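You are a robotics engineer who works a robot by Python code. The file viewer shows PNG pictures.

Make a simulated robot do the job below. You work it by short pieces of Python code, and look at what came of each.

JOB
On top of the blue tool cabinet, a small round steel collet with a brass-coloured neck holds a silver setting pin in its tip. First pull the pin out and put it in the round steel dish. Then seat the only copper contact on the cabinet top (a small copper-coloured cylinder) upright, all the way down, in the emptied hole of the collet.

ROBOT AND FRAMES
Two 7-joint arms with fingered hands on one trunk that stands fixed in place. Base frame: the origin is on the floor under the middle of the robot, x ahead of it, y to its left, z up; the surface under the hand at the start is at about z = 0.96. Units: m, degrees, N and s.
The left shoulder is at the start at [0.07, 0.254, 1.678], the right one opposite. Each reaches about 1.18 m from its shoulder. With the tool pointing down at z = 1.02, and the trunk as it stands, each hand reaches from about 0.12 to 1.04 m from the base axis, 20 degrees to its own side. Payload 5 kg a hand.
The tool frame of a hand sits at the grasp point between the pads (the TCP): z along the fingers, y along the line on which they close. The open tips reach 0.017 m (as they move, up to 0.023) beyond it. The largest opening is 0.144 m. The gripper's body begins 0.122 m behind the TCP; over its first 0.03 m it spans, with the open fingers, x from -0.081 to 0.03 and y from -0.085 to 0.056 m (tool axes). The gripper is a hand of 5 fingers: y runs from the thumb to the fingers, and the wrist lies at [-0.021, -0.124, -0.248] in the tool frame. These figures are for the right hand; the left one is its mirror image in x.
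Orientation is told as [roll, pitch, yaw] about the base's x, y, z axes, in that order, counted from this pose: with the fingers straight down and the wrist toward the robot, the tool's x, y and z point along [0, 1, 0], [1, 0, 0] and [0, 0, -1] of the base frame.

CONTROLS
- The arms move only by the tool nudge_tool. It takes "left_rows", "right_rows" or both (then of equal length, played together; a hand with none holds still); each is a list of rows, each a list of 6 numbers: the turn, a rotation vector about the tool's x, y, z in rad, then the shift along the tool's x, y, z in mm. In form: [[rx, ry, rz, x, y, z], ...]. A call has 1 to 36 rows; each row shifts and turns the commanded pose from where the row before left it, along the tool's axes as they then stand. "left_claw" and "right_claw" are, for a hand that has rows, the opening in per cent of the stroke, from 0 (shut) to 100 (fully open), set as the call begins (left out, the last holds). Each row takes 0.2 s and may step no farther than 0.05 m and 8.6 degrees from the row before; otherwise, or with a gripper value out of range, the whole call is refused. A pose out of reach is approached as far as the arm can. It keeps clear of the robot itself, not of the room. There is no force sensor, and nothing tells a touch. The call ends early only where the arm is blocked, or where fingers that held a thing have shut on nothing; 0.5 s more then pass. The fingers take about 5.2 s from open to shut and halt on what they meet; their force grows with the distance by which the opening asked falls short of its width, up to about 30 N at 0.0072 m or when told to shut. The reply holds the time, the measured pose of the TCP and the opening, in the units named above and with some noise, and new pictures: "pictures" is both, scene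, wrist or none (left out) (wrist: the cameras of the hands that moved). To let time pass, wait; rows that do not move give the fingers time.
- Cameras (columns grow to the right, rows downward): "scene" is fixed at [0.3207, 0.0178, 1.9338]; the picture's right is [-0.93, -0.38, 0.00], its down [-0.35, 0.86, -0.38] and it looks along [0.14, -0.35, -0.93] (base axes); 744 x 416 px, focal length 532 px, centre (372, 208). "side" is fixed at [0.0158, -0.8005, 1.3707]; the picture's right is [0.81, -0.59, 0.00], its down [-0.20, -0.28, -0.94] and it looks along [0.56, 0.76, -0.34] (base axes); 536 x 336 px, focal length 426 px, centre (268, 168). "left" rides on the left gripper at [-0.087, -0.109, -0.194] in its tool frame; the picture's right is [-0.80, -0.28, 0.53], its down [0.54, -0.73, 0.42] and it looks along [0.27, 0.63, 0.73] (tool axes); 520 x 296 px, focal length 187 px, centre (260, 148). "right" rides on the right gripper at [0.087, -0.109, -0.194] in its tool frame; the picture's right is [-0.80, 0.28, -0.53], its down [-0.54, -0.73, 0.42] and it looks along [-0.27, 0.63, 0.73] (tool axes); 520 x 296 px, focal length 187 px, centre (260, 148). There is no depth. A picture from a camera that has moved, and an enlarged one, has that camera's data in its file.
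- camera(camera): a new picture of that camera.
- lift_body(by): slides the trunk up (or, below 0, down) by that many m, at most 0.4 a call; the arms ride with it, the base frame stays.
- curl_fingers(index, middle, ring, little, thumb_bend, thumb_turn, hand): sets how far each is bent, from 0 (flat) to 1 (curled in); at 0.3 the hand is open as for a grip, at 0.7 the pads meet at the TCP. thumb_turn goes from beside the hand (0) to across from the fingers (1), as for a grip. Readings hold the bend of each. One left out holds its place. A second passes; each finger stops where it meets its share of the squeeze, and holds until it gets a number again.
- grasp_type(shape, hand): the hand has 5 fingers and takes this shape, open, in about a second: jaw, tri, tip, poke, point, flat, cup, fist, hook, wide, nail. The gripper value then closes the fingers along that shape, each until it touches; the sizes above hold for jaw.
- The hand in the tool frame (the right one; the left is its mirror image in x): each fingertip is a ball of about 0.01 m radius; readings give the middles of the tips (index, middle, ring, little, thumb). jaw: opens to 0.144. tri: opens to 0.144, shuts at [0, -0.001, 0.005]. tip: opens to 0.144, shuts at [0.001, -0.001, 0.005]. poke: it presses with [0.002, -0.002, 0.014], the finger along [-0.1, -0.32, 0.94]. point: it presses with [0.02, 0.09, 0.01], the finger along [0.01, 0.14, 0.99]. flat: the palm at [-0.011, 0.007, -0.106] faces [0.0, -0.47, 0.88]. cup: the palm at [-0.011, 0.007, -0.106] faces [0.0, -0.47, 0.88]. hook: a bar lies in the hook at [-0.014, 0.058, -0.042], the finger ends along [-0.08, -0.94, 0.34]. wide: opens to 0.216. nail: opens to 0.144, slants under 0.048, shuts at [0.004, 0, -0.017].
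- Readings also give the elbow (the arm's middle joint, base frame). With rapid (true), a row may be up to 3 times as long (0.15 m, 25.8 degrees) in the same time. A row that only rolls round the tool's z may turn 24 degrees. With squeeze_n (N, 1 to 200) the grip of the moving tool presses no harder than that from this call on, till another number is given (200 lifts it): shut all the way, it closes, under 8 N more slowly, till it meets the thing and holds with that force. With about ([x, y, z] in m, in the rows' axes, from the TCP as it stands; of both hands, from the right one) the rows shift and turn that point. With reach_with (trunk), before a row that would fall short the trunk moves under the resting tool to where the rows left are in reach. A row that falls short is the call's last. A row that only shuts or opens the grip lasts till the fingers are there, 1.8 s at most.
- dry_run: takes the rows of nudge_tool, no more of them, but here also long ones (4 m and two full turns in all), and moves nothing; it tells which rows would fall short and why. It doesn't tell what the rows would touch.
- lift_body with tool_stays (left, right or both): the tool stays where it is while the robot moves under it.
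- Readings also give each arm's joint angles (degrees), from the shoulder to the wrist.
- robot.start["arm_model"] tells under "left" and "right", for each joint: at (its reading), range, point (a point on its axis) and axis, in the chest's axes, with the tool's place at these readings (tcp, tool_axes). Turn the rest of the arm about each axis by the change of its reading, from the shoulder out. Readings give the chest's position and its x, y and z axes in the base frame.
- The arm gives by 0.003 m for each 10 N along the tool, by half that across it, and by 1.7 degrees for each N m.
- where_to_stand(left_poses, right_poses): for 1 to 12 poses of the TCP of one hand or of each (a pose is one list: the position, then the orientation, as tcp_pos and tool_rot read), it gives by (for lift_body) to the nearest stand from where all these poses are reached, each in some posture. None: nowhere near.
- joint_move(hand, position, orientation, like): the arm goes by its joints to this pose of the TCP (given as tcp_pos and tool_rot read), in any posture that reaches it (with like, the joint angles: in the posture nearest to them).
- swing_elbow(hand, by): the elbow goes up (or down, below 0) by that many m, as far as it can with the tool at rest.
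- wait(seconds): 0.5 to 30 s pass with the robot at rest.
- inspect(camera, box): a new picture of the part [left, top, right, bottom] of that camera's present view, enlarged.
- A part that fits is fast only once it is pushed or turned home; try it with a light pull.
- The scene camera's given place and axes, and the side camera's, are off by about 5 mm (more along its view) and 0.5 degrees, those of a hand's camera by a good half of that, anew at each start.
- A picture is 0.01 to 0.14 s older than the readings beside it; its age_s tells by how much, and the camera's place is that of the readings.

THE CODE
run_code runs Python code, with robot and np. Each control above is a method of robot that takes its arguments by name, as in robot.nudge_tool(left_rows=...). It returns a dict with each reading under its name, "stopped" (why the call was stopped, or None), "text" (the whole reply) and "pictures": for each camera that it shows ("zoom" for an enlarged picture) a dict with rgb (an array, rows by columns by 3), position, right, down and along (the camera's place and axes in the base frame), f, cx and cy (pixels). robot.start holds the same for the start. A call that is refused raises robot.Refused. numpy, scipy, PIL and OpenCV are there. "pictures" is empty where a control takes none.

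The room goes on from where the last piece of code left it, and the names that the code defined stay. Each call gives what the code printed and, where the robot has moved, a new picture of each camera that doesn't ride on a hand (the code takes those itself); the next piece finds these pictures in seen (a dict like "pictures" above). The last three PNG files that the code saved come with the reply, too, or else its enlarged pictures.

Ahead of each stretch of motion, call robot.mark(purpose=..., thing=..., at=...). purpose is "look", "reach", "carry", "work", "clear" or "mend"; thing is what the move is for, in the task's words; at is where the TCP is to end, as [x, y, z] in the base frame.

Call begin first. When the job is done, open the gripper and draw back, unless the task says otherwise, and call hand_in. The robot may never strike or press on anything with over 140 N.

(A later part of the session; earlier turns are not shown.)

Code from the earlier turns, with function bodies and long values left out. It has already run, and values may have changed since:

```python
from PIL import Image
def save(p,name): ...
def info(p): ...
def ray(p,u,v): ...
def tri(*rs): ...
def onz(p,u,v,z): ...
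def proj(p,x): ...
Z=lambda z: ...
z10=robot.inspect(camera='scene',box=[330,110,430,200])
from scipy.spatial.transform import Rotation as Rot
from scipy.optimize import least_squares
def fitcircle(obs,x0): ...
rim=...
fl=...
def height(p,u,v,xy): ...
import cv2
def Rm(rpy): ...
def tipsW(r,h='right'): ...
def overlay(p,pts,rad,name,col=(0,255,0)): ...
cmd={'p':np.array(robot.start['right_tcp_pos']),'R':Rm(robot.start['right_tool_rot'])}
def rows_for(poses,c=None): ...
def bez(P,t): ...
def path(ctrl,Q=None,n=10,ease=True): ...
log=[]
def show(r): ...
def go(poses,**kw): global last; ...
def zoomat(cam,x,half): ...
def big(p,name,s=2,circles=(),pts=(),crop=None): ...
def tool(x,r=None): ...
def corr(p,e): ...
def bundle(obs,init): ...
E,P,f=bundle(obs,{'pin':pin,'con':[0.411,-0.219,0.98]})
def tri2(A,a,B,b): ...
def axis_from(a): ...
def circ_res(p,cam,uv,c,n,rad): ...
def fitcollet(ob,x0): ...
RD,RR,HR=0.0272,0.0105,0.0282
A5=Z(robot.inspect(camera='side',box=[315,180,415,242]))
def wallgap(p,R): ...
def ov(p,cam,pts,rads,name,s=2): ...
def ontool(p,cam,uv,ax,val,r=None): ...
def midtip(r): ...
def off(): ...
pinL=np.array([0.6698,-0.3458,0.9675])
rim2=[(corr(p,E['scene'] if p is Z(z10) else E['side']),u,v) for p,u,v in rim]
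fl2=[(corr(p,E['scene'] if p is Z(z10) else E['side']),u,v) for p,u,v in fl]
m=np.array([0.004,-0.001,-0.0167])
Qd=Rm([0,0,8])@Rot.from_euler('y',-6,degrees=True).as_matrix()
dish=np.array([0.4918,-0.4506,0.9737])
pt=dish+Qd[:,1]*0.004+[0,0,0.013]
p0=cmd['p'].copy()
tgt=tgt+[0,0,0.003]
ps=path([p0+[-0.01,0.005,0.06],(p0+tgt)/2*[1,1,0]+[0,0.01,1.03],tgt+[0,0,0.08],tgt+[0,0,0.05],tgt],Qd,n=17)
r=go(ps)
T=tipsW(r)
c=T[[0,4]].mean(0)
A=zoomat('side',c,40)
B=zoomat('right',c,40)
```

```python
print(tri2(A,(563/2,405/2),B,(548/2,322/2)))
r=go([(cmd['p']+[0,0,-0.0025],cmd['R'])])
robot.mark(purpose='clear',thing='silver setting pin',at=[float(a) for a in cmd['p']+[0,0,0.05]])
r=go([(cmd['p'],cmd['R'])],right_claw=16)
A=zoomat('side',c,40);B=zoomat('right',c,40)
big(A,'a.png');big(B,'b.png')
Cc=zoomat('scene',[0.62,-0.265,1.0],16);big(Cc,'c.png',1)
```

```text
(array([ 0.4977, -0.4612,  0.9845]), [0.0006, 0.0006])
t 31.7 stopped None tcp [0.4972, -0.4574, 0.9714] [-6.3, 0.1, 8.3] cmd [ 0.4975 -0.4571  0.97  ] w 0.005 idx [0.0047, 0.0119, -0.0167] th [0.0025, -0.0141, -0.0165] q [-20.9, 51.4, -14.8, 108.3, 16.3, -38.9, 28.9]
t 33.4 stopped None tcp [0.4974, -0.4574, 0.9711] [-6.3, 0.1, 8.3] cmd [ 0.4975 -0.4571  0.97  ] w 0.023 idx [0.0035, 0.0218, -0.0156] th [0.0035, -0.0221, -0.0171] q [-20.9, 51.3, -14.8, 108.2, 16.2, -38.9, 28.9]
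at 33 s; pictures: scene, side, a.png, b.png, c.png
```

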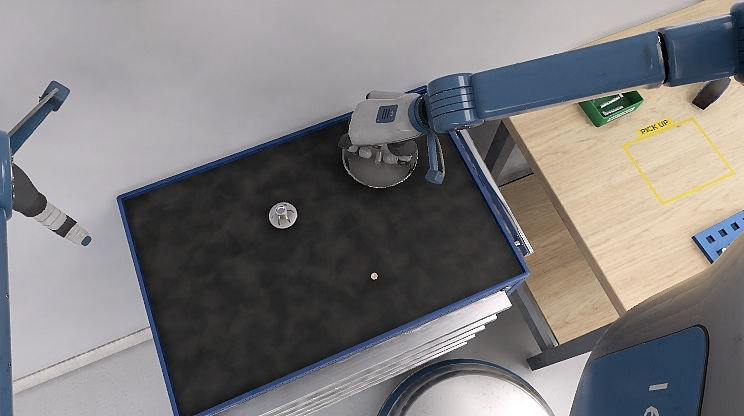

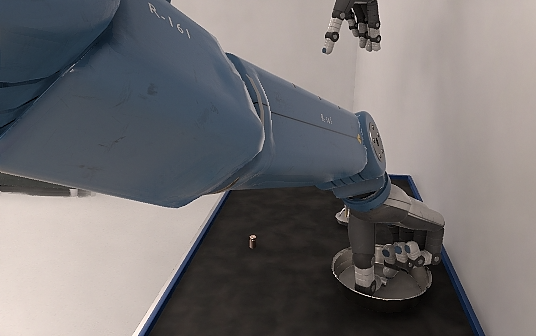

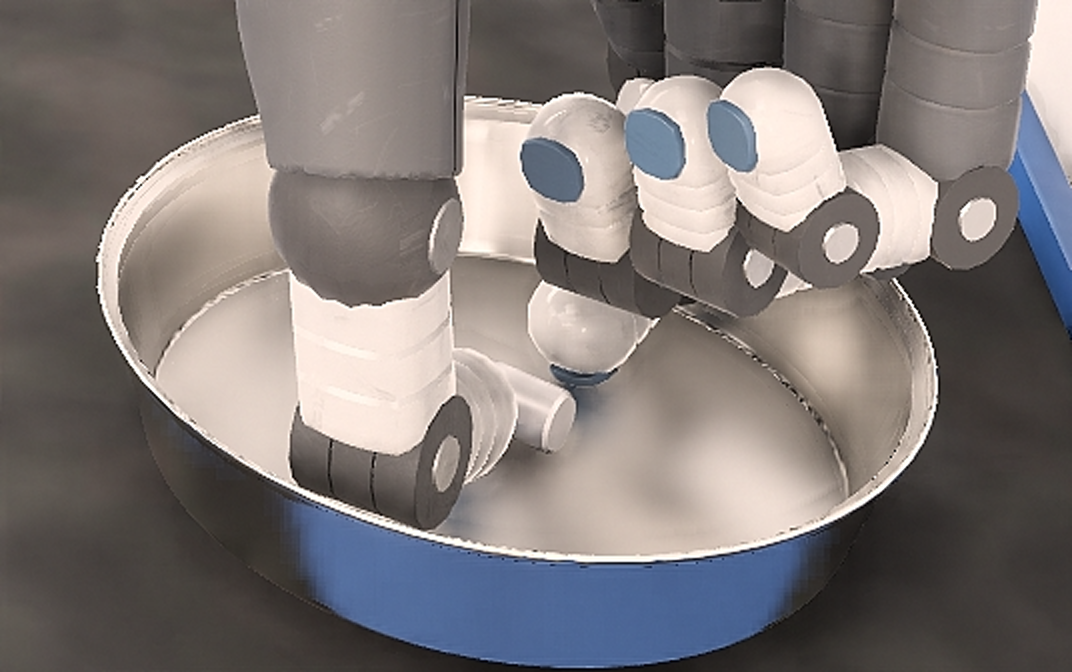

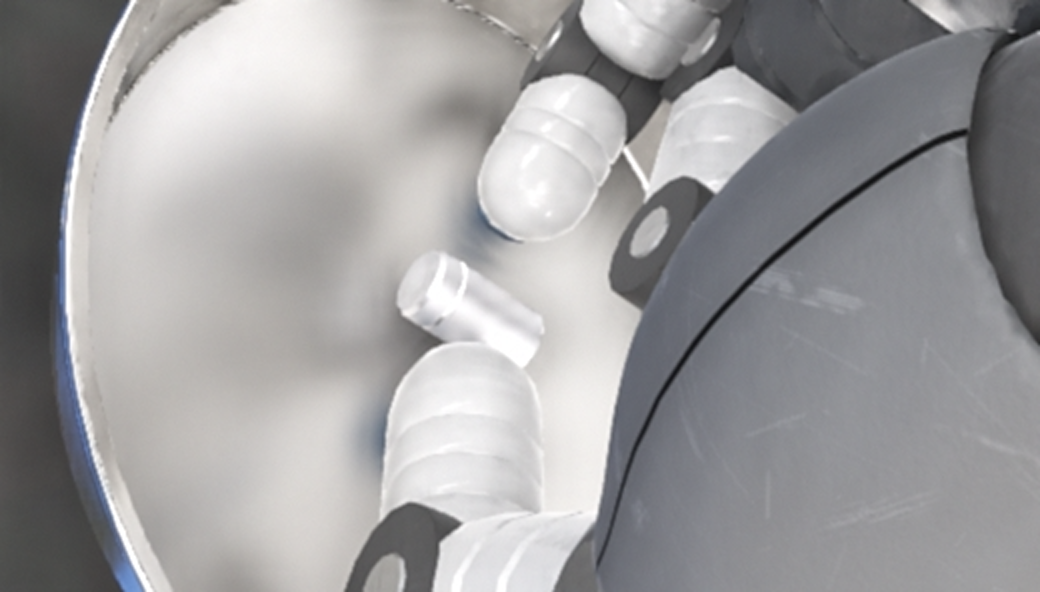

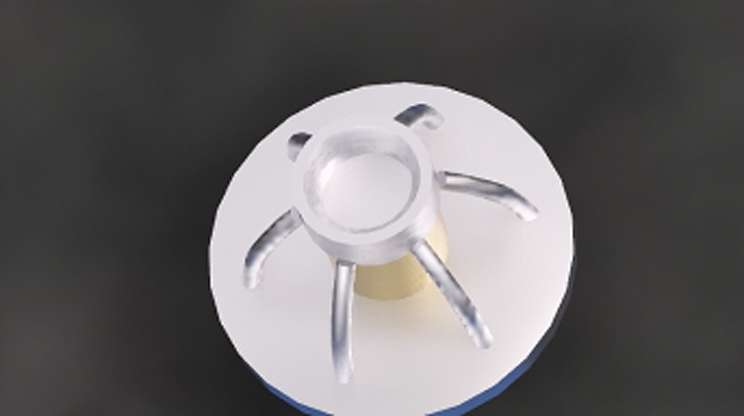

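```python
con=P['con'].copy()
Qc=Rm([0,0,-33])
m=np.array([0.0038,0.0,-0.0165])
hov=con+[0,0,0.022]-Qc@m+[0,-0.0015,-0.001]
p0=cmd['p'].copy()
ps=path([p0+[0,0,0.05],p0+[0,0,0.08],hov+[0.02,-0.06,0.06],hov+[0,0,0.04],hov],Qc,n=16)
bad=False
for p,R in ps:
    for k in ([0.003,-0.06,-0.012],[0.003,0.05,-0.015],[0.003,0,-0.004],[-0.075,0.02,-0.045],[-0.04,0.01,-0.035]):
        X=p+R@np.array(k);rr=np.linalg.norm((X-dish)[:2])
        if 0.06<rr<0.09 and X[2]<1.012: print('near rim',X,rr,k);bad=True
d=robot.dry_run(right_rows=rows_for(ps));print(d['text'])
if not bad and 'every row' in d['text']:
    robot.mark(purpose='reach',thing='copper contact',at=[float(a) for a in hov-[0,0,0.026]])
    r=go(ps)
    A=zoomat('side',con+[0,0,0.008],26);B=zoomat('right',con+[0,0,0.008],30)
    T=tipsW(r);print(T[[0,4]])
    ov(A,'side',T[[0,4]],[.0095,.0108],'a.png');ov(B,'right',T[[0,4]],[.0095,.0108],'b.png')
```

```text
every row is in reach
right fingertips at the last pose, as now bent (base frame): [[0.429, -0.234, 1.004], [0.397, -0.233, 1.056], [0.382, -0.25, 1.068], [0.37, -0.262, 1.077], [0.391, -0.21, 1.006]]
t 37.0 stopped None tcp [0.4094, -0.224, 0.9867] [-0.4, 0.0, -32.7] cmd [ 0.409  -0.2249  0.9877] w 0.0231 idx [0.0035, 0.0218, -0.0156] th [0.0035, -0.0221, -0.0171] q [-26.7, 13.4, -20.5, 122.0, -30.0, -73.0, 61.2]
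[[ 0.4297 -0.2327  1.0023]
 [ 0.3928 -0.209   1.0038]]
at 37 s; pictures: scene, side, a.png, b.png
```

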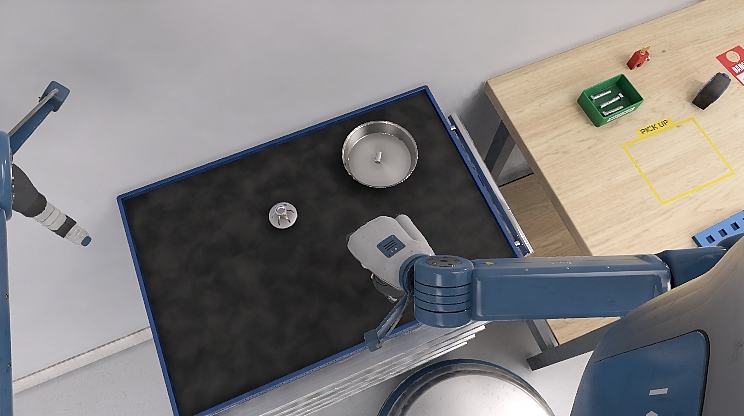

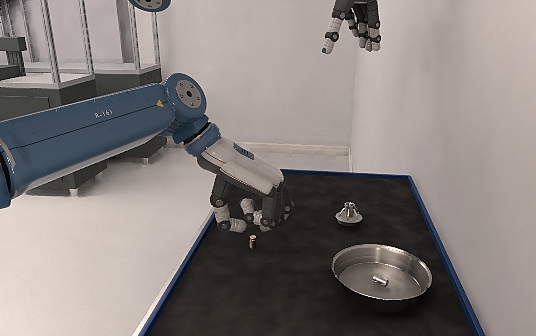

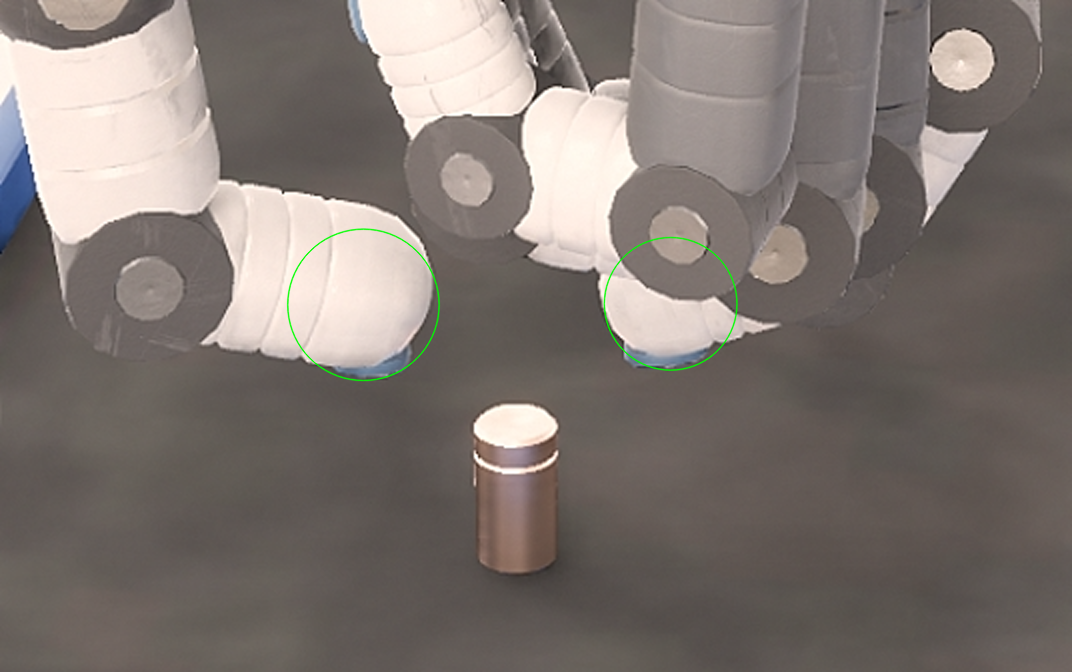

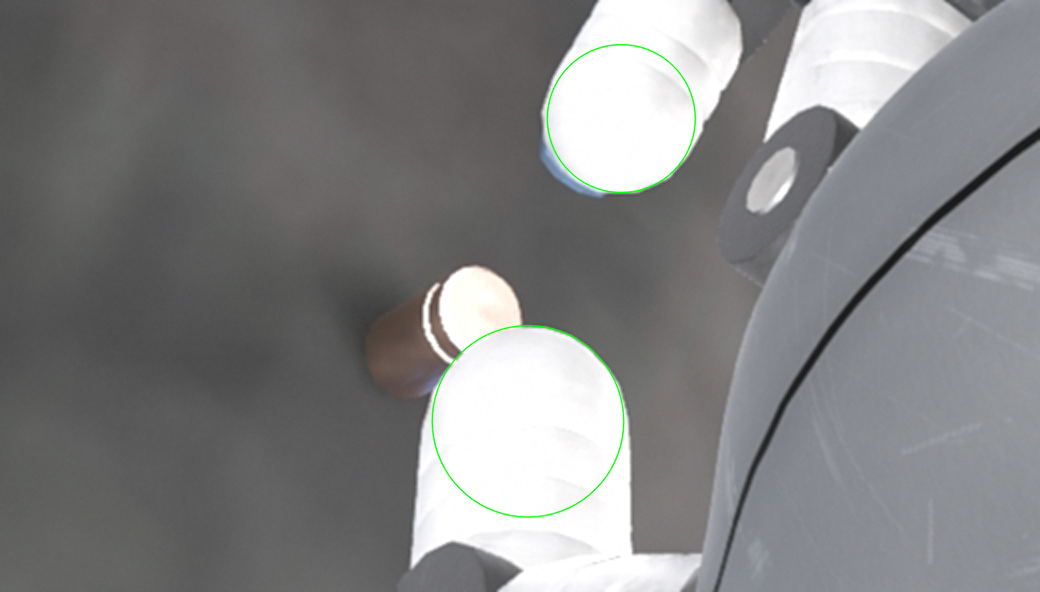

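```python
print(last['right_fingertips'],last['right_bend'])
R_={}
for n,a,b in [('thumb',(353,283),(526,425)),('index',(667,285),(620,117)),('con',(516,425),(480,311))]:
    x,e=tri2(A,np.array(a)/2,B,np.array(b)/2);print(n,x,e,tool(x));R_[n]=tool(x)
print(R_['con']-(R_['thumb']+R_['index'])/2)
big(A,'a.png',2,[(353/2,283/2,40),(667/2,285/2,34)],[(258,212.5)])
A7=zoomat('side',con+[0,0,0.04],50);big(A7,'b.png')
for r_ in log: print(r_['time'],r_['right_fingertips'][1:4])
```

```text
[[0.0035, 0.0218, -0.0156], [-0.013, -0.0042, -0.0676], [-0.0346, -0.0103, -0.0792], [-0.0513, -0.0117, -0.0866], [0.0035, -0.0221, -0.0171]] [0.72, 0.93, 0.95, 0.96, 0.49, 1.0]
thumb [ 0.3921 -0.2071  1.0064] [0.0003, 0.0003] [ 0.0048 -0.0237 -0.0198]
index [ 0.4296 -0.2314  1.0043] [0.0005, 0.0005] [ 0.0046  0.021  -0.0177]
con [ 0.4111 -0.2195  0.9826] [0.0005, 0.0005] [ 0.0048 -0.001   0.0041]
[0.0001 0.0004 0.0228]
6.0 [[-0.0161, -0.0051, -0.0667], [-0.0346, -0.0098, -0.0784], [-0.0511, -0.0112, -0.0865]]
7.7 [[-0.0201, -0.0051, -0.067], [-0.0346, -0.0098, -0.0784], [-0.0527, -0.011, -0.0872]]
8.9 [[-0.0146, -0.0062, -0.0673], [-0.0346, -0.0098, -0.0784], [-0.0521, -0.0115, -0.0879]]
16.7 [[-0.0121, -0.0051, -0.0752], [-0.0346, -0.0088, -0.0865], [-0.0506, -0.0103, -0.0938]]
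22.0 [[-0.0133, -0.0054, -0.0672], [-0.0354, -0.0099, -0.0778], [-0.0525, -0.0106, -0.0883]]
23.8 [[-0.0133, -0.0054, -0.0672], [-0.0354, -0.0099, -0.0778], [-0.0525, -0.0106, -0.0883]]
24.3 [[-0.0133, -0.0054, -0.0672], [-0.0354, -0.0099, -0.0778], [-0.0525, -0.0106, -0.0883]]
26.0 [[-0.0122, -0.0056, -0.0731], [-0.0353, -0.0097, -0.0839], [-0.0517, -0.0107, -0.0931]]
27.1 [[-0.0123, -0.0046, -0.0756], [-0.0347, -0.009, -0.0869], [-0.0515, -0.0097, -0.0949]]
31.0 [[-0.0121, -0.0048, -0.0767], [-0.0356, -0.0079, -0.0867], [-0.0515, -0.0097, -0.0949]]
31.7 [[-0.0117, -0.0036, -0.0772], [-0.0356, -0.0079, -0.0867], [-0.0515, -0.0097, -0.0949]]
33.4 [[-0.0127, -0.005, -0.0683], [-0.0353, -0.0086, -0.08], [-0.0512, -0.0111, -0.0884]]
37.0 [[-0.013, -0.0042, -0.0676], [-0.0346, -0.0103, -0.0792], [-0.0513, -0.0117, -0.0866]]
at 37 s; pictures: a.png, b.png
```

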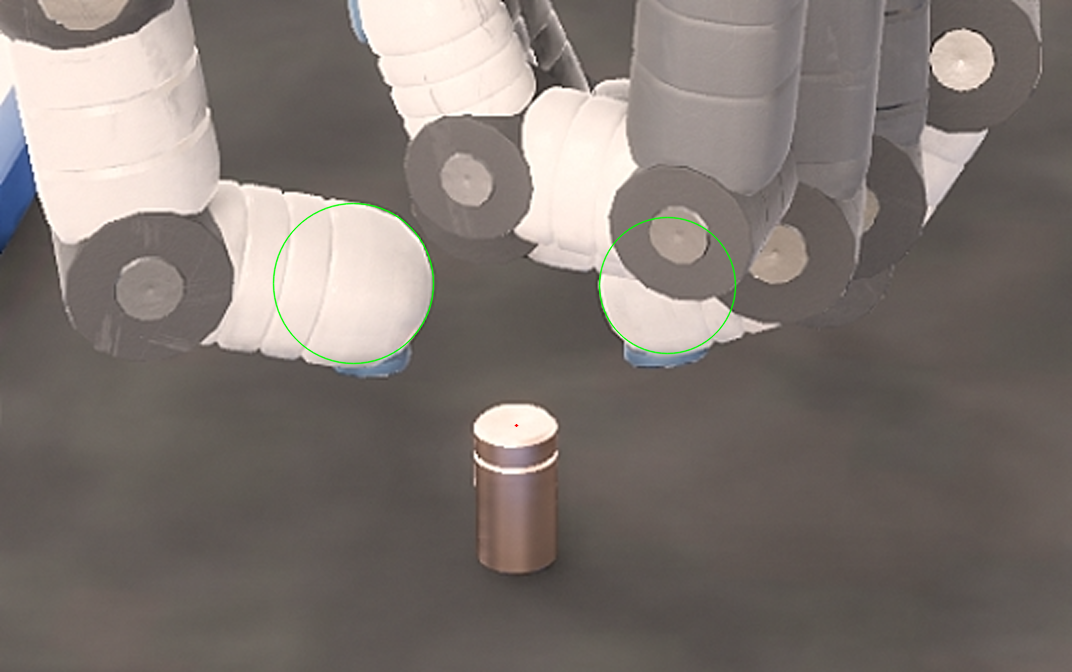

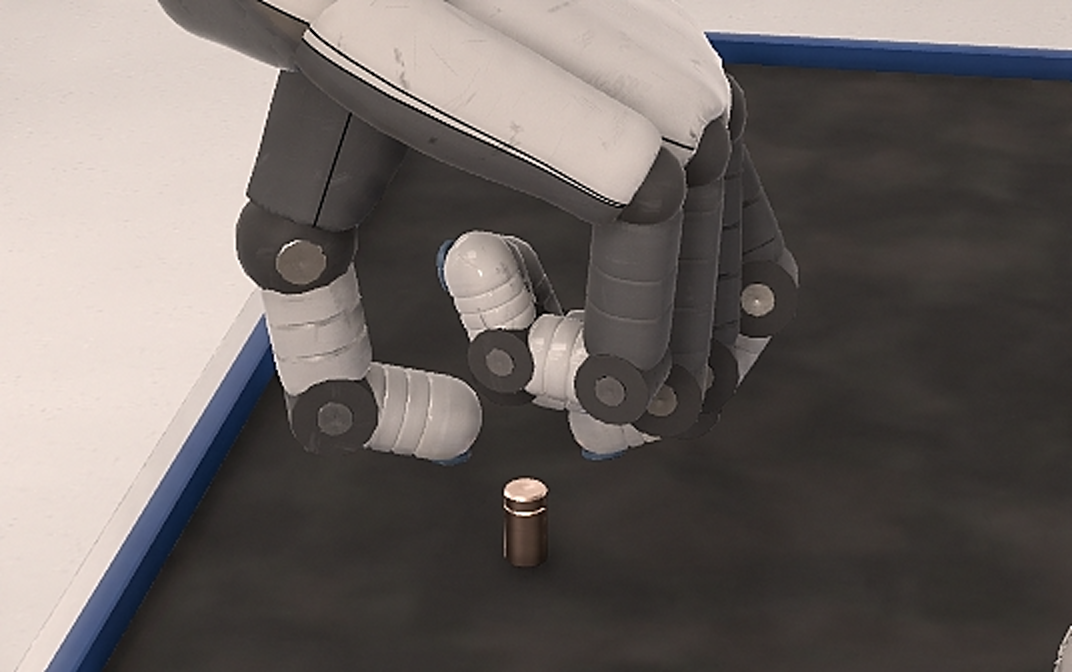

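```python
r=go(path([cmd['p']+[0,0,-0.0265]],n=5))
A=zoomat('side',con+[0,0,-0.004],22);B=zoomat('right',con+[0,0,-0.004],25)
T=tipsW(r);print(T[[0,4]],tool([0.4111,-0.2195,0.9826]))
big(A,'a.png');big(B,'b.png')
```

```text
t 38.3 stopped None tcp [0.4093, -0.2253, 0.9622] [-0.4, 0.0, -32.7] cmd [ 0.409  -0.2249  0.9612] w 0.0231 idx [0.0035, 0.0218, -0.0156] th [0.0035, -0.0221, -0.0171] q [-26.7, 13.1, -20.4, 118.6, -30.7, -70.0, 62.6]
[[ 0.4296 -0.234   0.9778]
 [ 0.3927 -0.2103  0.9793]] [ 0.0057 -0.0016 -0.0204]
at 38 s; pictures: scene, side, a.png, b.png
```

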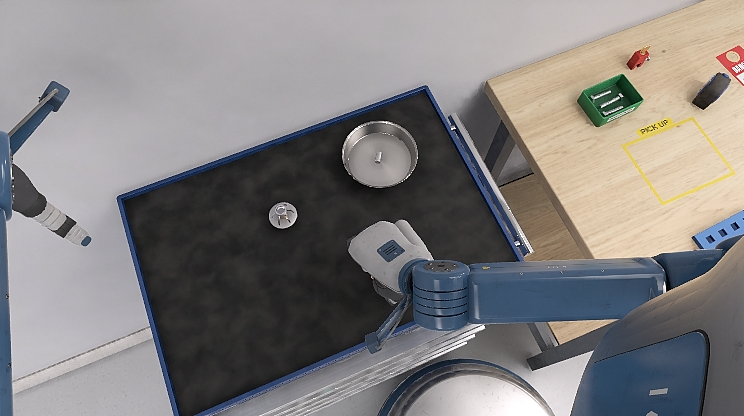

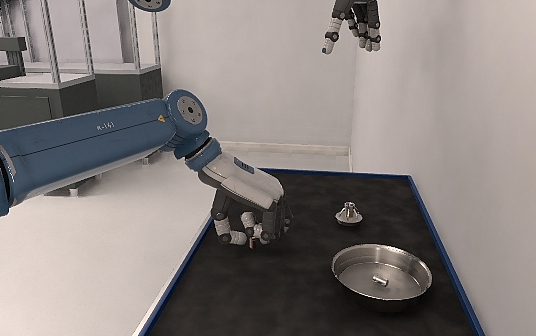

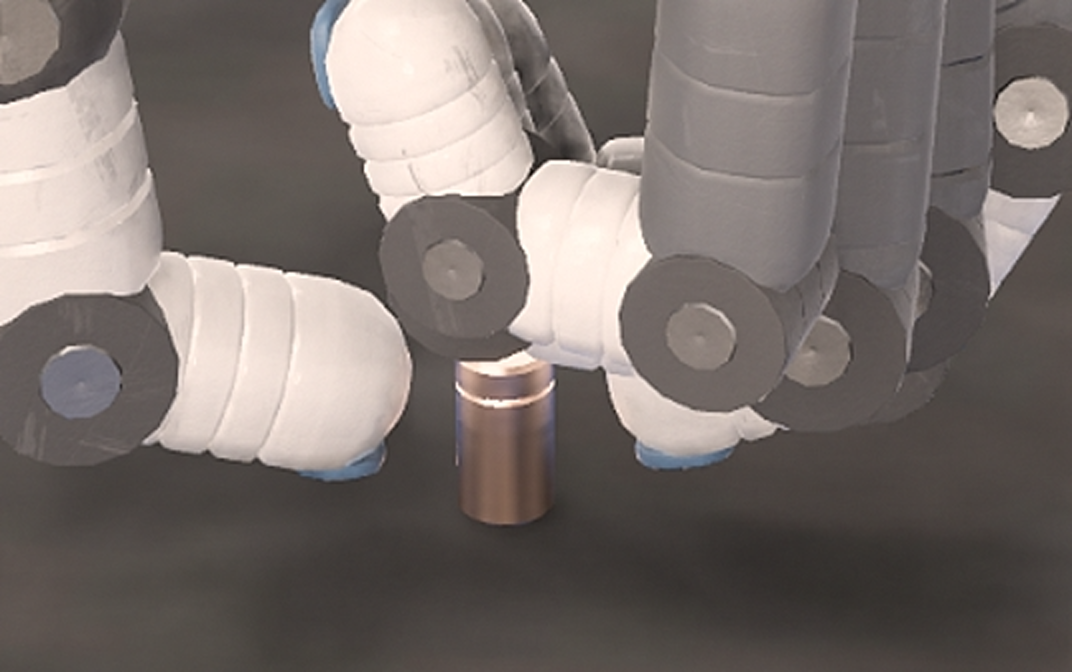

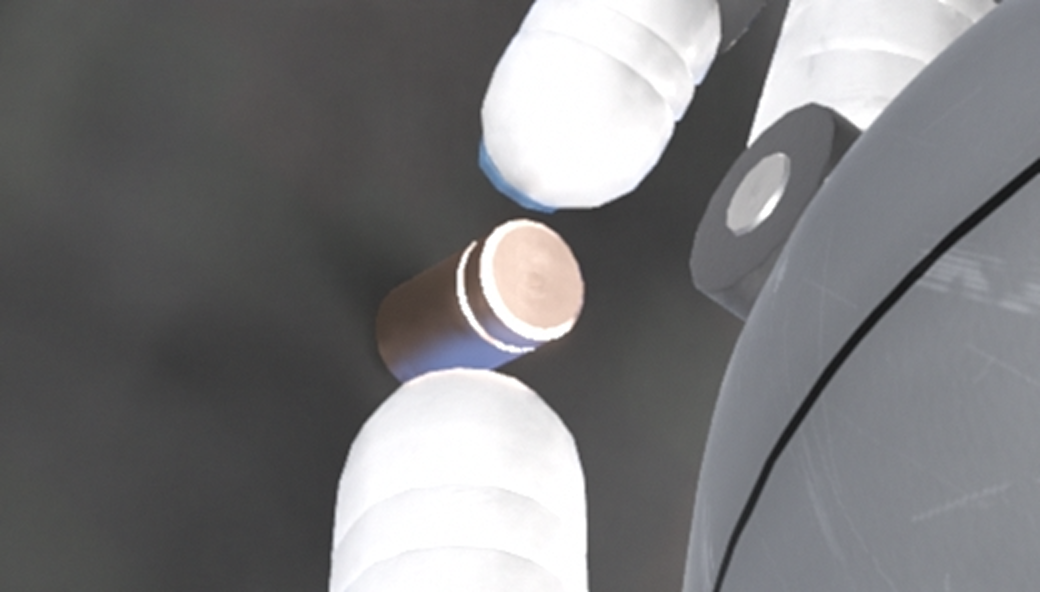

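```python
R_={}
for n,a,b in [('thumb',(319,372),(462,488)),('index',(686,375),(578,113)),('con',(504,352),(532,280))]:
    x,e=tri2(A,np.array(a)/2,B,np.array(b)/2);print(n,x,e,tool(x));R_[n]=tool(x)
print(R_['con']-(R_['thumb']+R_['index'])/2)
big(A,'a.png',2,[(319/2,372/2,46),(686/2,375/2,39)],[(252,176)])
big(B,'b.png',2,[(462/2,488/2,60),(578/2,113/2,48)],[(266,140)])
```

```text
thumb [ 0.3921 -0.2081  0.9812] [0.0001, 0.0001] [ 0.005  -0.0237 -0.019 ]
index [ 0.4298 -0.2326  0.9792] [0.0003, 0.0003] [ 0.0048  0.0212 -0.017 ]
con [ 0.4113 -0.2198  0.9826] [0.0001, 0.0001] [ 0.0055 -0.0013 -0.0205]
[ 0.0006 -0.     -0.0025]
at 38 s; pictures: a.png, b.png
```

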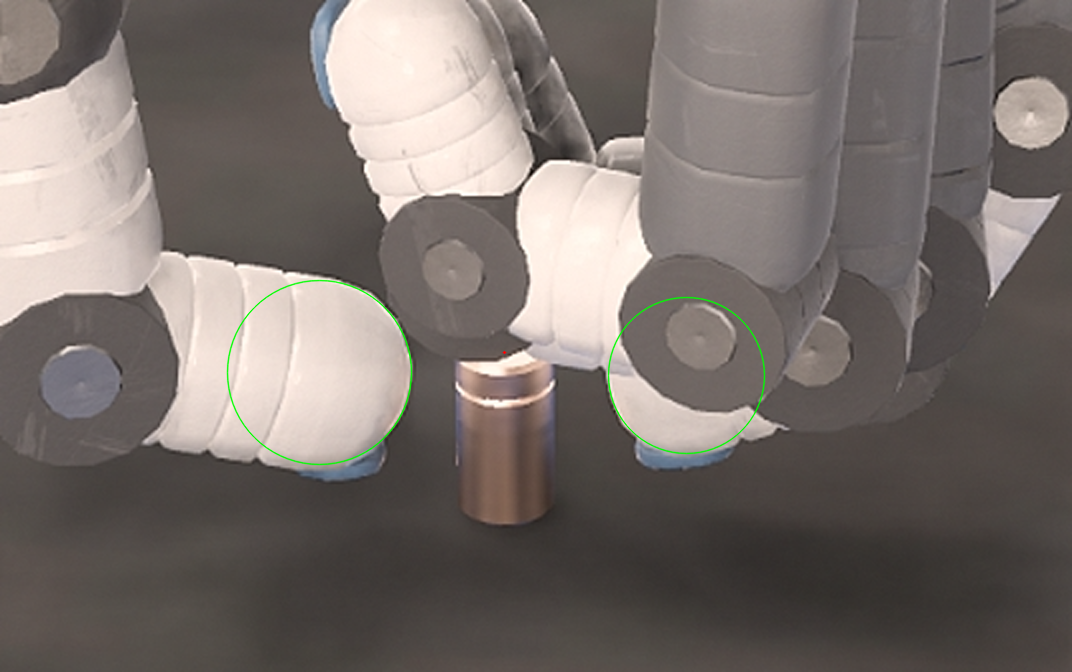

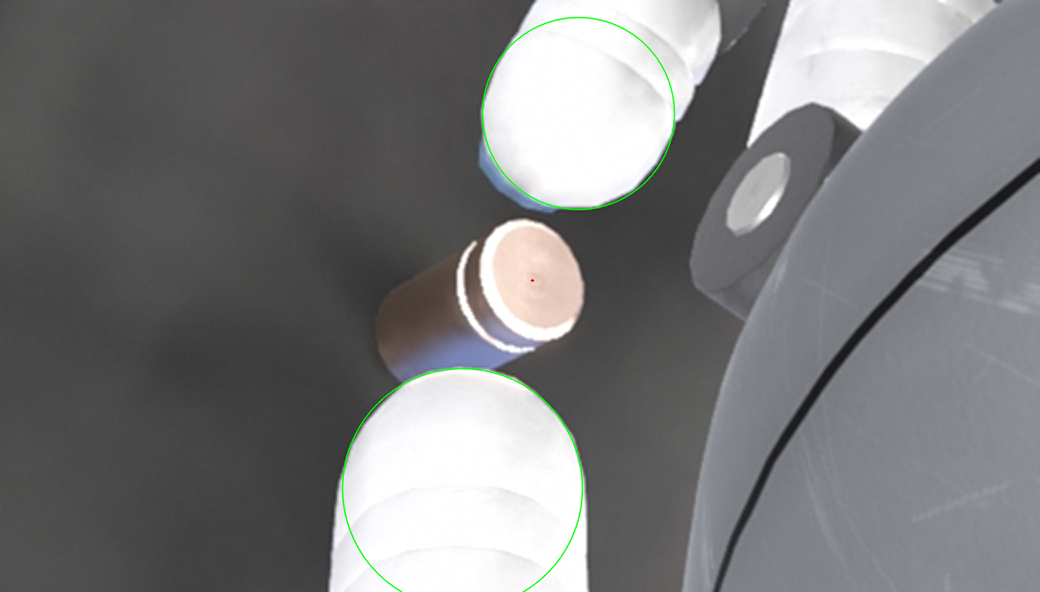

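```python
r=go([(cmd['p']+cmd['R']@np.array([0.0005,-0.0004,0.0018]),cmd['R'])]);print(tool([0.4113,-0.2198,0.9826]))
t=tool([0.4113,-0.2198,0.9826])
if abs(t[0]-0.0049)<0.0011 and abs(t[1]+0.0008)<0.0015:
    r=go([(cmd['p'],cmd['R'])],right_claw=0,squeeze_n=5)
A=zoomat('side',con+[0,0,-0.004],22);B=zoomat('right',con+[0,0,-0.004],25)
big(A,'a.png');big(B,'b.png')
```

```text
t 38.7 stopped None tcp [0.4082, -0.2236, 0.9603] [-0.4, 0.0, -32.7] cmd [ 0.4089 -0.2242  0.9594] w 0.0231 idx [0.0035, 0.0218, -0.0156] th [0.0035, -0.0221, -0.0171] q [-26.7, 13.0, -20.4, 118.5, -30.9, -69.9, 62.8]
[ 0.0047  0.0006 -0.0223]
t 40.2 stopped None tcp [0.4067, -0.2246, 0.9615] [-0.4, 0.0, -32.7] cmd [ 0.4089 -0.2242  0.9594] w 0.0074 idx [0.0048, 0.0124, -0.0161] th [0.0027, -0.0166, -0.0178] q [-26.8, 13.0, -20.4, 118.5, -30.9, -69.8, 62.8]
at 40 s; pictures: scene, side, a.png, b.png
```

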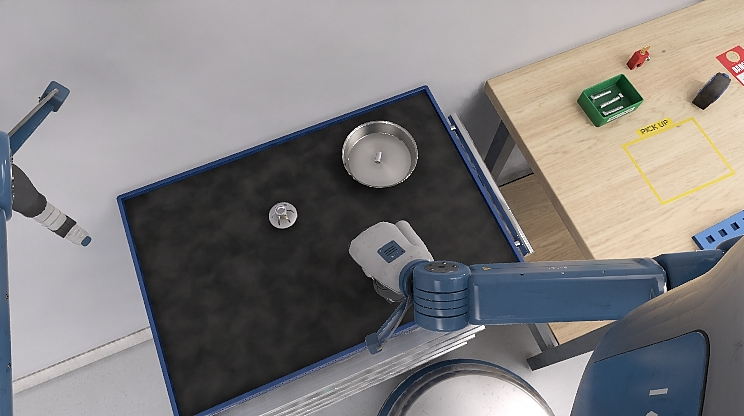

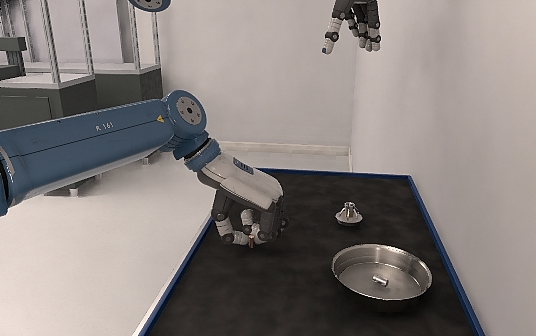

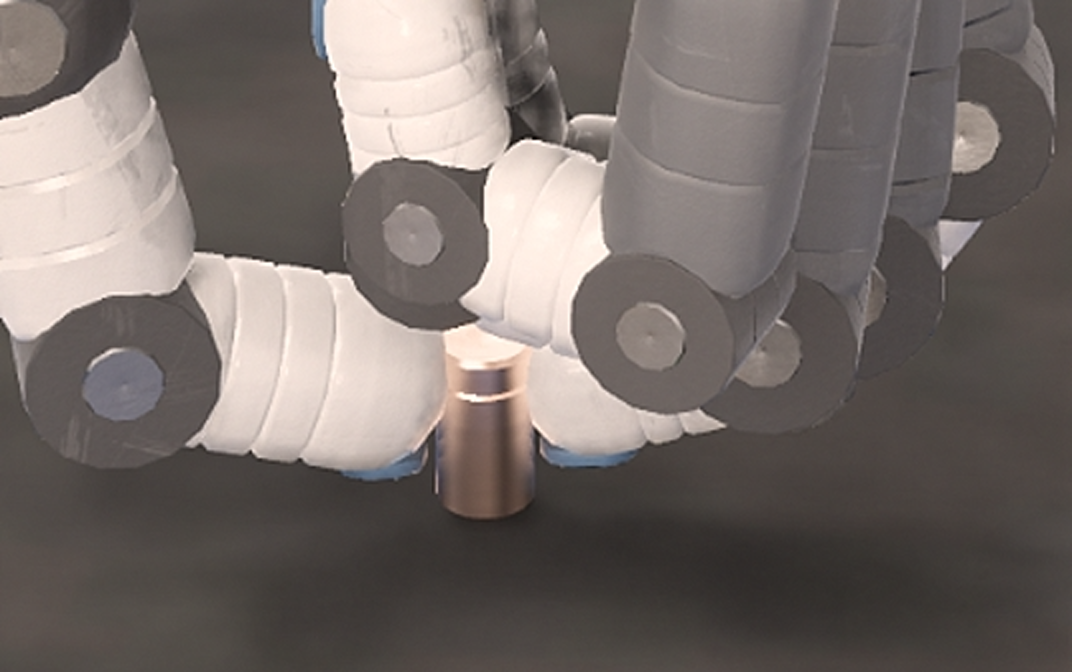

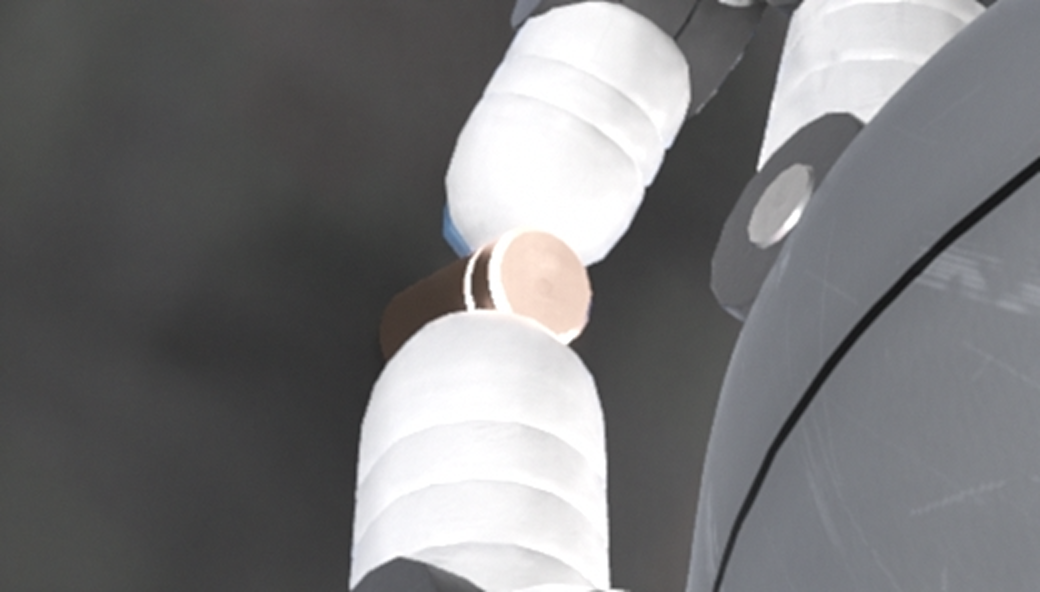

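```python
ring,e=tri(ray(corr(Cc,E['scene']),363,178),ray(corr(A5,E['side']),372/2,264/2));print(ring,e)
x,e=tri2(A,(487/2,346/2),B,(540/2,287/2));print('top in tool',tool(x),e)
Qk=Rm([0,0,-38])
cb=np.array([0.005,-0.0025,-0.0012])
hov=ring+[0,0,0.011]-Qk@cb+[0.001,-0.001,-0.0005]
p0=cmd['p'].copy()
ps=path([p0+[0,0,0.04],p0+[0,0,0.085],hov+[-0.06,0.012,0.035],hov+[0,0,0.03],hov],Qk,n=19)
for p,R in ps[:4]+ps[-7:]:print(p)
d=robot.dry_run(right_rows=rows_for(ps));print(d['text'])
if 'every row' in d['text']:
    robot.mark(purpose='carry',thing='copper contact',at=[float(a) for a in hov-[0,0,0.016]])
    r=go(ps)
    A=zoomat('side',ring+[0,0,0.008],18);B=zoomat('right',ring+[0,0,0.012],25)
    big(A,'a.png');big(B,'b.png')
```

```text
[ 0.6192 -0.2661  1.0093] [0.0, 0.0]
top in tool [ 0.0058 -0.0007 -0.0224] [0.0, 0.0]
[ 0.4089 -0.2242  0.9613]
[ 0.409  -0.2242  0.9667]
[ 0.4096 -0.2244  0.9756]
[ 0.4123 -0.225   0.9874]
[ 0.5697 -0.2618  1.0427]
[ 0.5867 -0.2656  1.0408]
[ 0.601  -0.2687  1.0374]
[ 0.6116 -0.271   1.0321]
[ 0.6175 -0.2723  1.0256]
[ 0.619  -0.2726  1.0204]
[ 0.6191 -0.2726  1.0186]
every row is in reach
right fingertips at the last pose, as now bent (base frame): [[0.632, -0.276, 1.035], [0.607, -0.279, 1.093], [0.589, -0.294, 1.104], [0.579, -0.306, 1.112], [0.608, -0.26, 1.037]]
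t 44.4 stopped None tcp [0.62, -0.2726, 1.0176] [-0.3, 0.0, -37.9] cmd [ 0.6191 -0.2726  1.0186] w 0.0062 idx [0.0051, 0.0118, -0.0147] th [0.0027, -0.0166, -0.0178] q [-1.0, 13.1, -16.7, 106.3, -18.8, -80.7, 57.0]
at 44 s; pictures: scene, side, a.png, b.png
```

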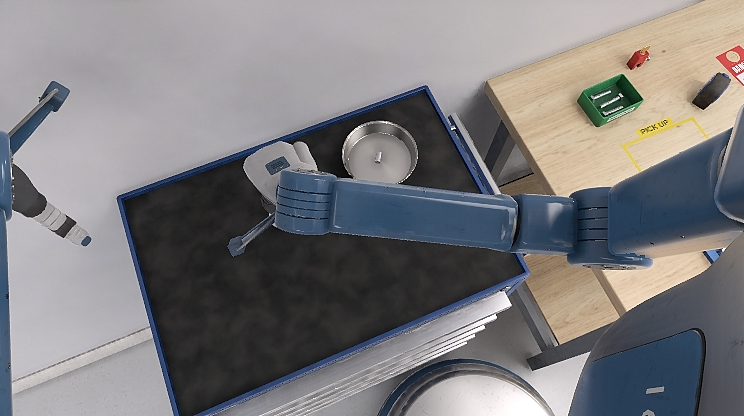

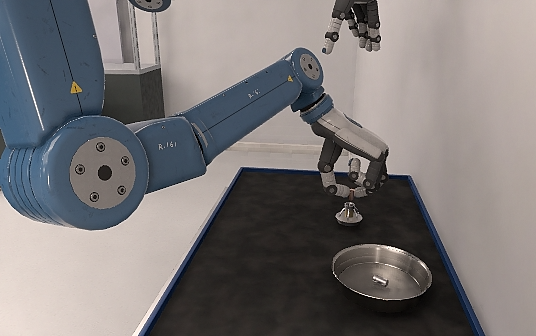

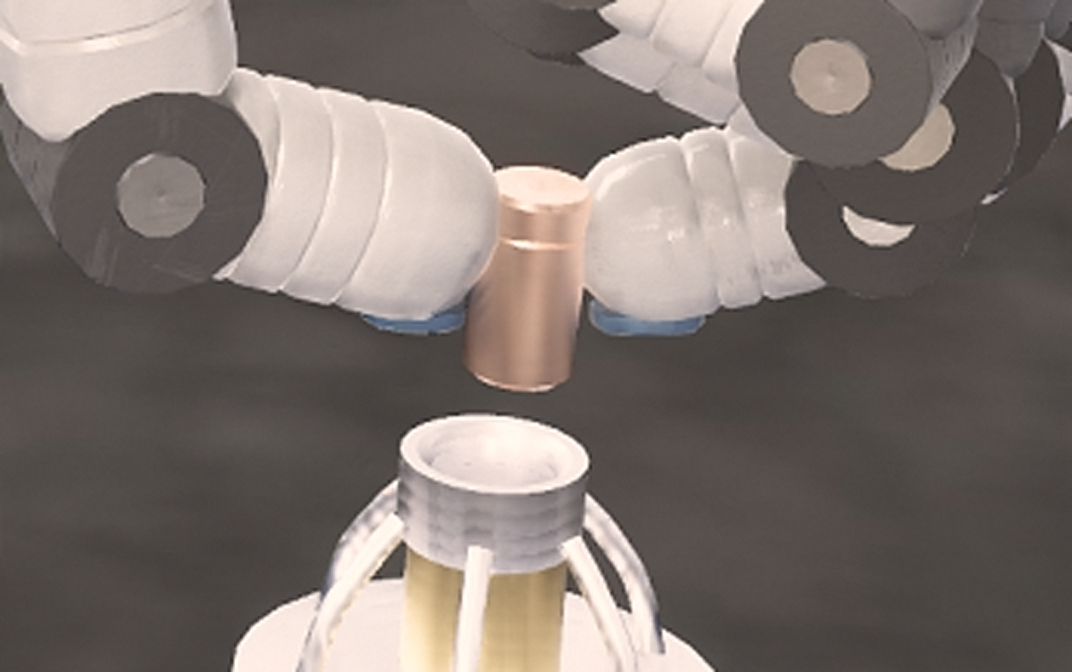

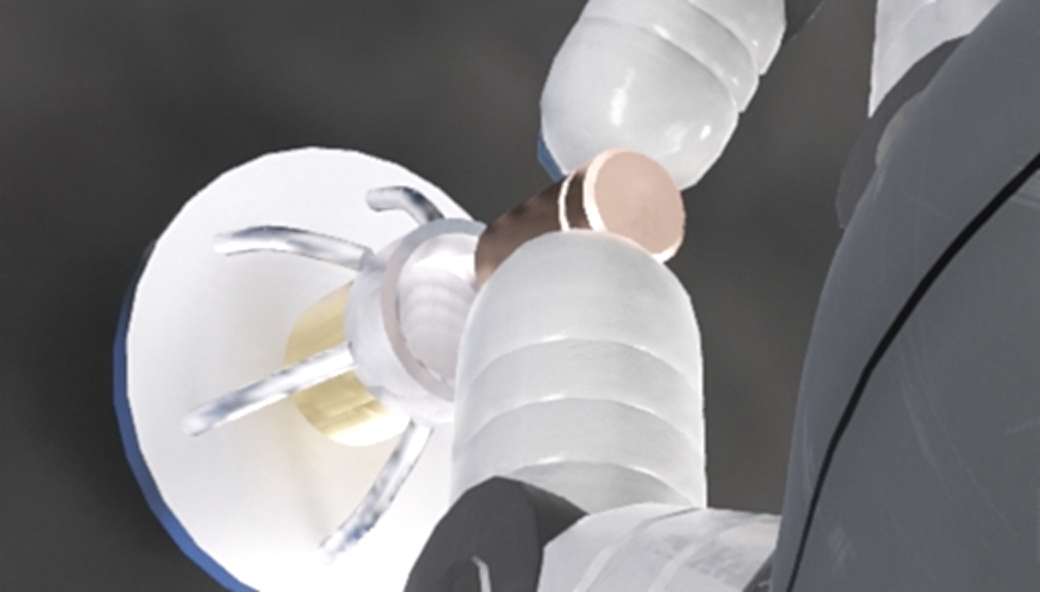

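```python
h2=lambda L:[np.array(q)/2 for q in L]
def drawrings(p,cam,rings,name,s=2):
    q=corr(p,E[cam]);im=np.ascontiguousarray(cv2.resize(np.asarray(p['rgb']).astype(np.uint8),None,fx=s,fy=s,interpolation=cv2.INTER_CUBIC))
    for c,n,rad in rings:
        e1=np.cross(n,[1,0,0.]);e1/=np.linalg.norm(e1);e2=np.cross(n,e1)
        U=np.array([proj(q,c+rad*(np.cos(t)*e1+np.sin(t)*e2)) for t in np.linspace(0,2*np.pi,61)])
        cv2.polylines(im,[(U*s*16).astype(np.int32)],True,(0,200,0),1,cv2.LINE_AA,4)
    Image.fromarray(im).save(name)
up=np.array([0,0,1.])
def fitpos(ob,x0,n=up):
    f=lambda x:np.array([circ_res(p,cam,uv,x+h*n,n,rad) for p,cam,uv,h,rad in ob])
    s=least_squares(f,x0,jac=lambda x:np.array([(f(x+d)-f(x-d))/2e-4 for d in np.eye(3)*1e-4]).T);print(s.x,np.round(s.fun,2));return s.x
RC,LC=0.0061,0.0208
ob=[(A,'side',q,0,RR) for q in h2([(400,450),(590,460),(495,414),(497,493)])]+[(B,'right',q,0,RR) for q in h2([(382,297),(445,220),(403,243),(400,355),(440,397)])]
rg=fitpos(ob,ring)
ob=[(A,'side',q,0,RC) for q in h2([(540,166),(540,210)])]+[(A,'side',q,-LC,RC) for q in h2([(463,363),(572,374),(522,391)])]+[(B,'right',q,0,RC) for q in h2([(582,195),(622,148),(686,215),(665,165),(597,232),(672,256)])]+[(B,'right',q,-LC,RC) for q in h2([(475,262),(480,238),(477,284)])]+[(A,'side',q,-0.012,RC) for q in h2([(581,298)])]
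ct,cn=fitcollet(ob,list(ring+[0,0,0.031])+[0,0])
cbot=ct-LC*cn;Rt=Rm(last['right_tool_rot'])
print('bottom',cbot,'ring-bottom',rg-cbot,'tool',Rt.T@(rg-cbot),'axis tool',Rt.T@cn,'bot tool',tool(cbot),'top tool',tool(ct))
rings=[(rg,up,RR),(rg-HR*up,up,RD),(ct,cn,RC),(cbot,cn,RC)]
drawrings(A,'side',rings,'a.png');drawrings(B,'right',rings,'b.png')
```

```text
[ 0.6192 -0.2672  1.01  ] [-0.63  0.9   0.41 -0.42 -0.08 -0.24 -0.21  0.64  0.84]
disc [ 0.622  -0.2692  1.0407] axis [ 0.102  -0.0583  0.9931] tilt 6.746561416991639 az -29.76337299105716 [-0.5 -0.1 -0.   0.1 -0.3 -0.2  0.1 -0.  -0.4 -0.1  0.1  0.2 -0.4  0.4
  0.5]
bottom [ 0.6199 -0.268   1.02  ] ring-bottom [-0.0007  0.0008 -0.01  ] tool [ 0.0002 -0.0011  0.01  ] axis tool [ 0.0114  0.1163 -0.9931] bot tool [ 0.0036 -0.0029 -0.0024] top tool [ 0.0038 -0.0005 -0.0231]
at 44 s; pictures: a.png, b.png
```

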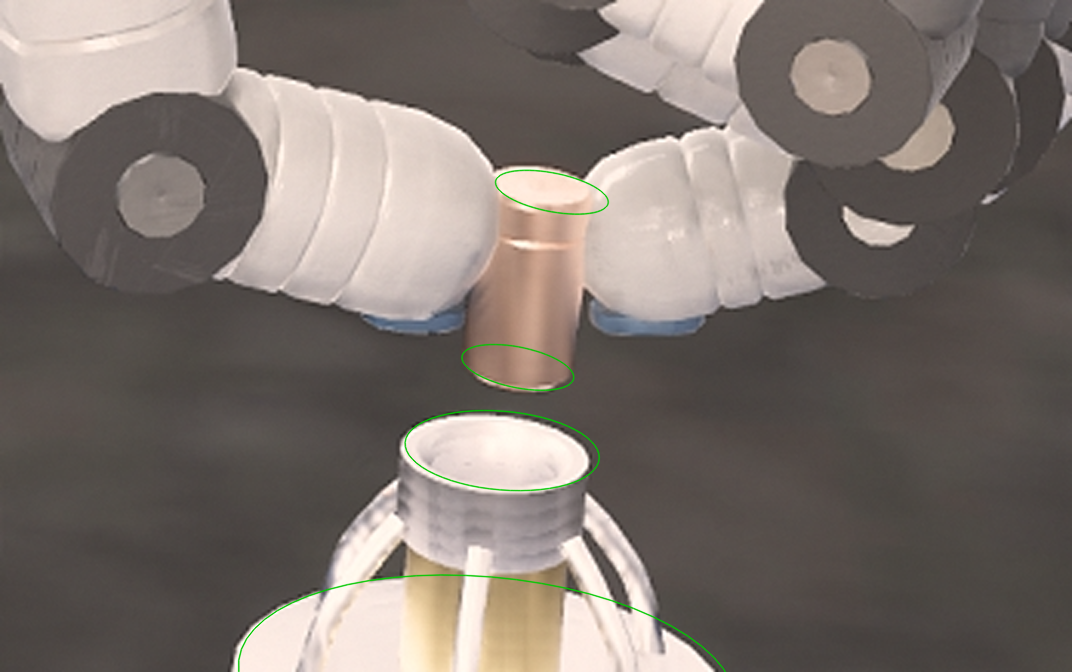

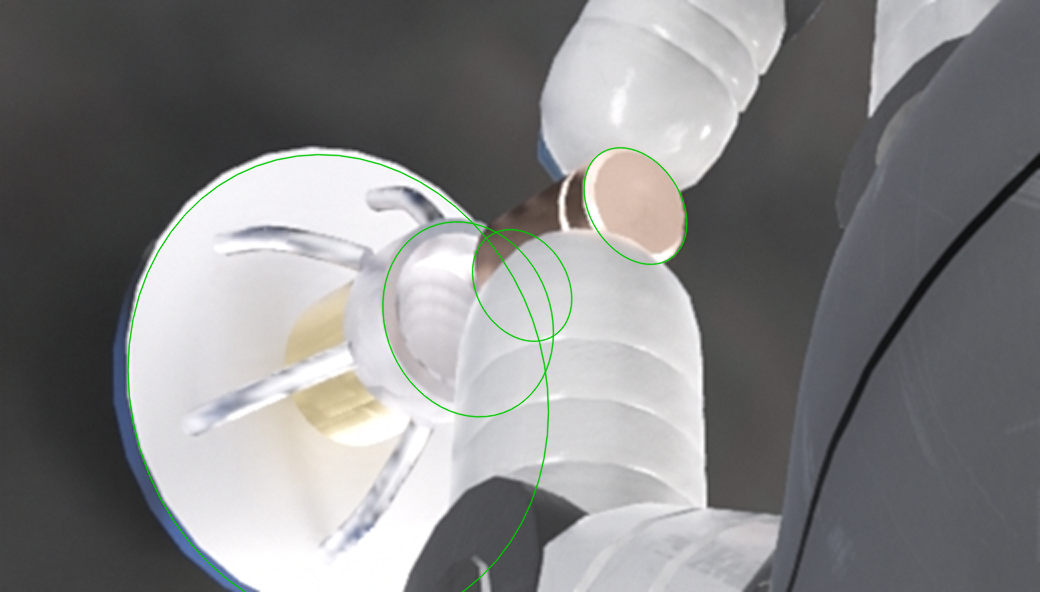

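```python
RC,RR,RD=0.006,0.0103,0.0272
def shifted(p,d):
    q=dict(p);q['position']=np.array(p['position'])+d;return q
def lsq(f,x0,st):
    s=least_squares(f,x0,jac=lambda x:np.array([(np.array(f(x+d))-np.array(f(x-d)))/(2*d.sum()) for d in np.diag(st)]).T);return s
def tie(p,cam,ringpts,discpts):
    f=lambda d:[circ_res(shifted(p,d),cam,q,ring,up,RR) for q in h2(ringpts)]+[circ_res(shifted(p,d),cam,q,ring-HR*up,up,RD) for q in h2(discpts)]+list(d*1000*0.15)
    s=lsq(f,np.zeros(3),[1e-4]*3);print(cam,s.x,np.round(s.fun,2));return shifted(p,s.x),s.x
At,dA=tie(A,'side',[(400,450),(590,460),(495,414),(497,493)],[(232,660),(300,597),(400,577)])
Bt,dB=tie(B,'right',[(382,297),(445,220),(403,243),(400,355),(440,397)],[(315,147),(127,370),(200,190),(150,480),(230,573),(420,183)])
ob=[(At,'side',q,0,RC) for q in h2([(540,166),(540,210),(500,172),(586,181)])]+[(At,'side',q,-LC,RC) for q in h2([(463,363),(572,374),(522,391)])]+[(Bt,'right',q,0,RC) for q in h2([(582,195),(622,148),(686,215),(665,165),(597,232),(672,256)])]+[(Bt,'right',q,-LC,RC) for q in h2([(475,262),(480,238),(477,284)])]+[(At,'side',q,-0.012,RC) for q in h2([(581,298)])]
ct,cn=fitcollet(ob,list(ring+[0,0,0.031])+[0,0])
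cbot=ct-LC*cn
print('bottom',cbot,'ring-bottom',ring-cbot,'tool',Rt.T@(ring-cbot),'axis tool',Rt.T@cn)
rings=[(ring,up,RR),(ring-HR*up,up,RD),(ct,cn,RC),(cbot,cn,RC)]
drawrings(At,'side',rings,'a.png');drawrings(Bt,'right',rings,'b.png')
```

```text
side [-0.0001  0.      0.    ] [-0.   -0.04  0.02 -0.18  0.02 -0.11 -0.11 -0.02  0.    0.  ]
right [-0.0008  0.0012 -0.0004] [-0.03  0.22  0.17  0.32  0.14 -0.24  0.07 -0.23 -0.3   0.25  0.54 -0.12
  0.18 -0.06]
disc [ 0.6212 -0.2677  1.0406] axis [ 0.0316 -0.0194  0.9993] tilt 2.1261298942130473 az -31.480243320814296 [-0.4  0.1  0.2 -0.3  0.   0.  -0.5 -0.2  0.2 -0.  -0.1  0.1 -0.1  0.
  0.1 -0.2  0. ]
bottom [ 0.6206 -0.2673  1.0198] ring-bottom [-0.0014  0.0012 -0.0106] tool [ 0.0002 -0.0018  0.0106] axis tool [-0.0011  0.0369 -0.9993]
at 44 s; pictures: a.png, b.png
```

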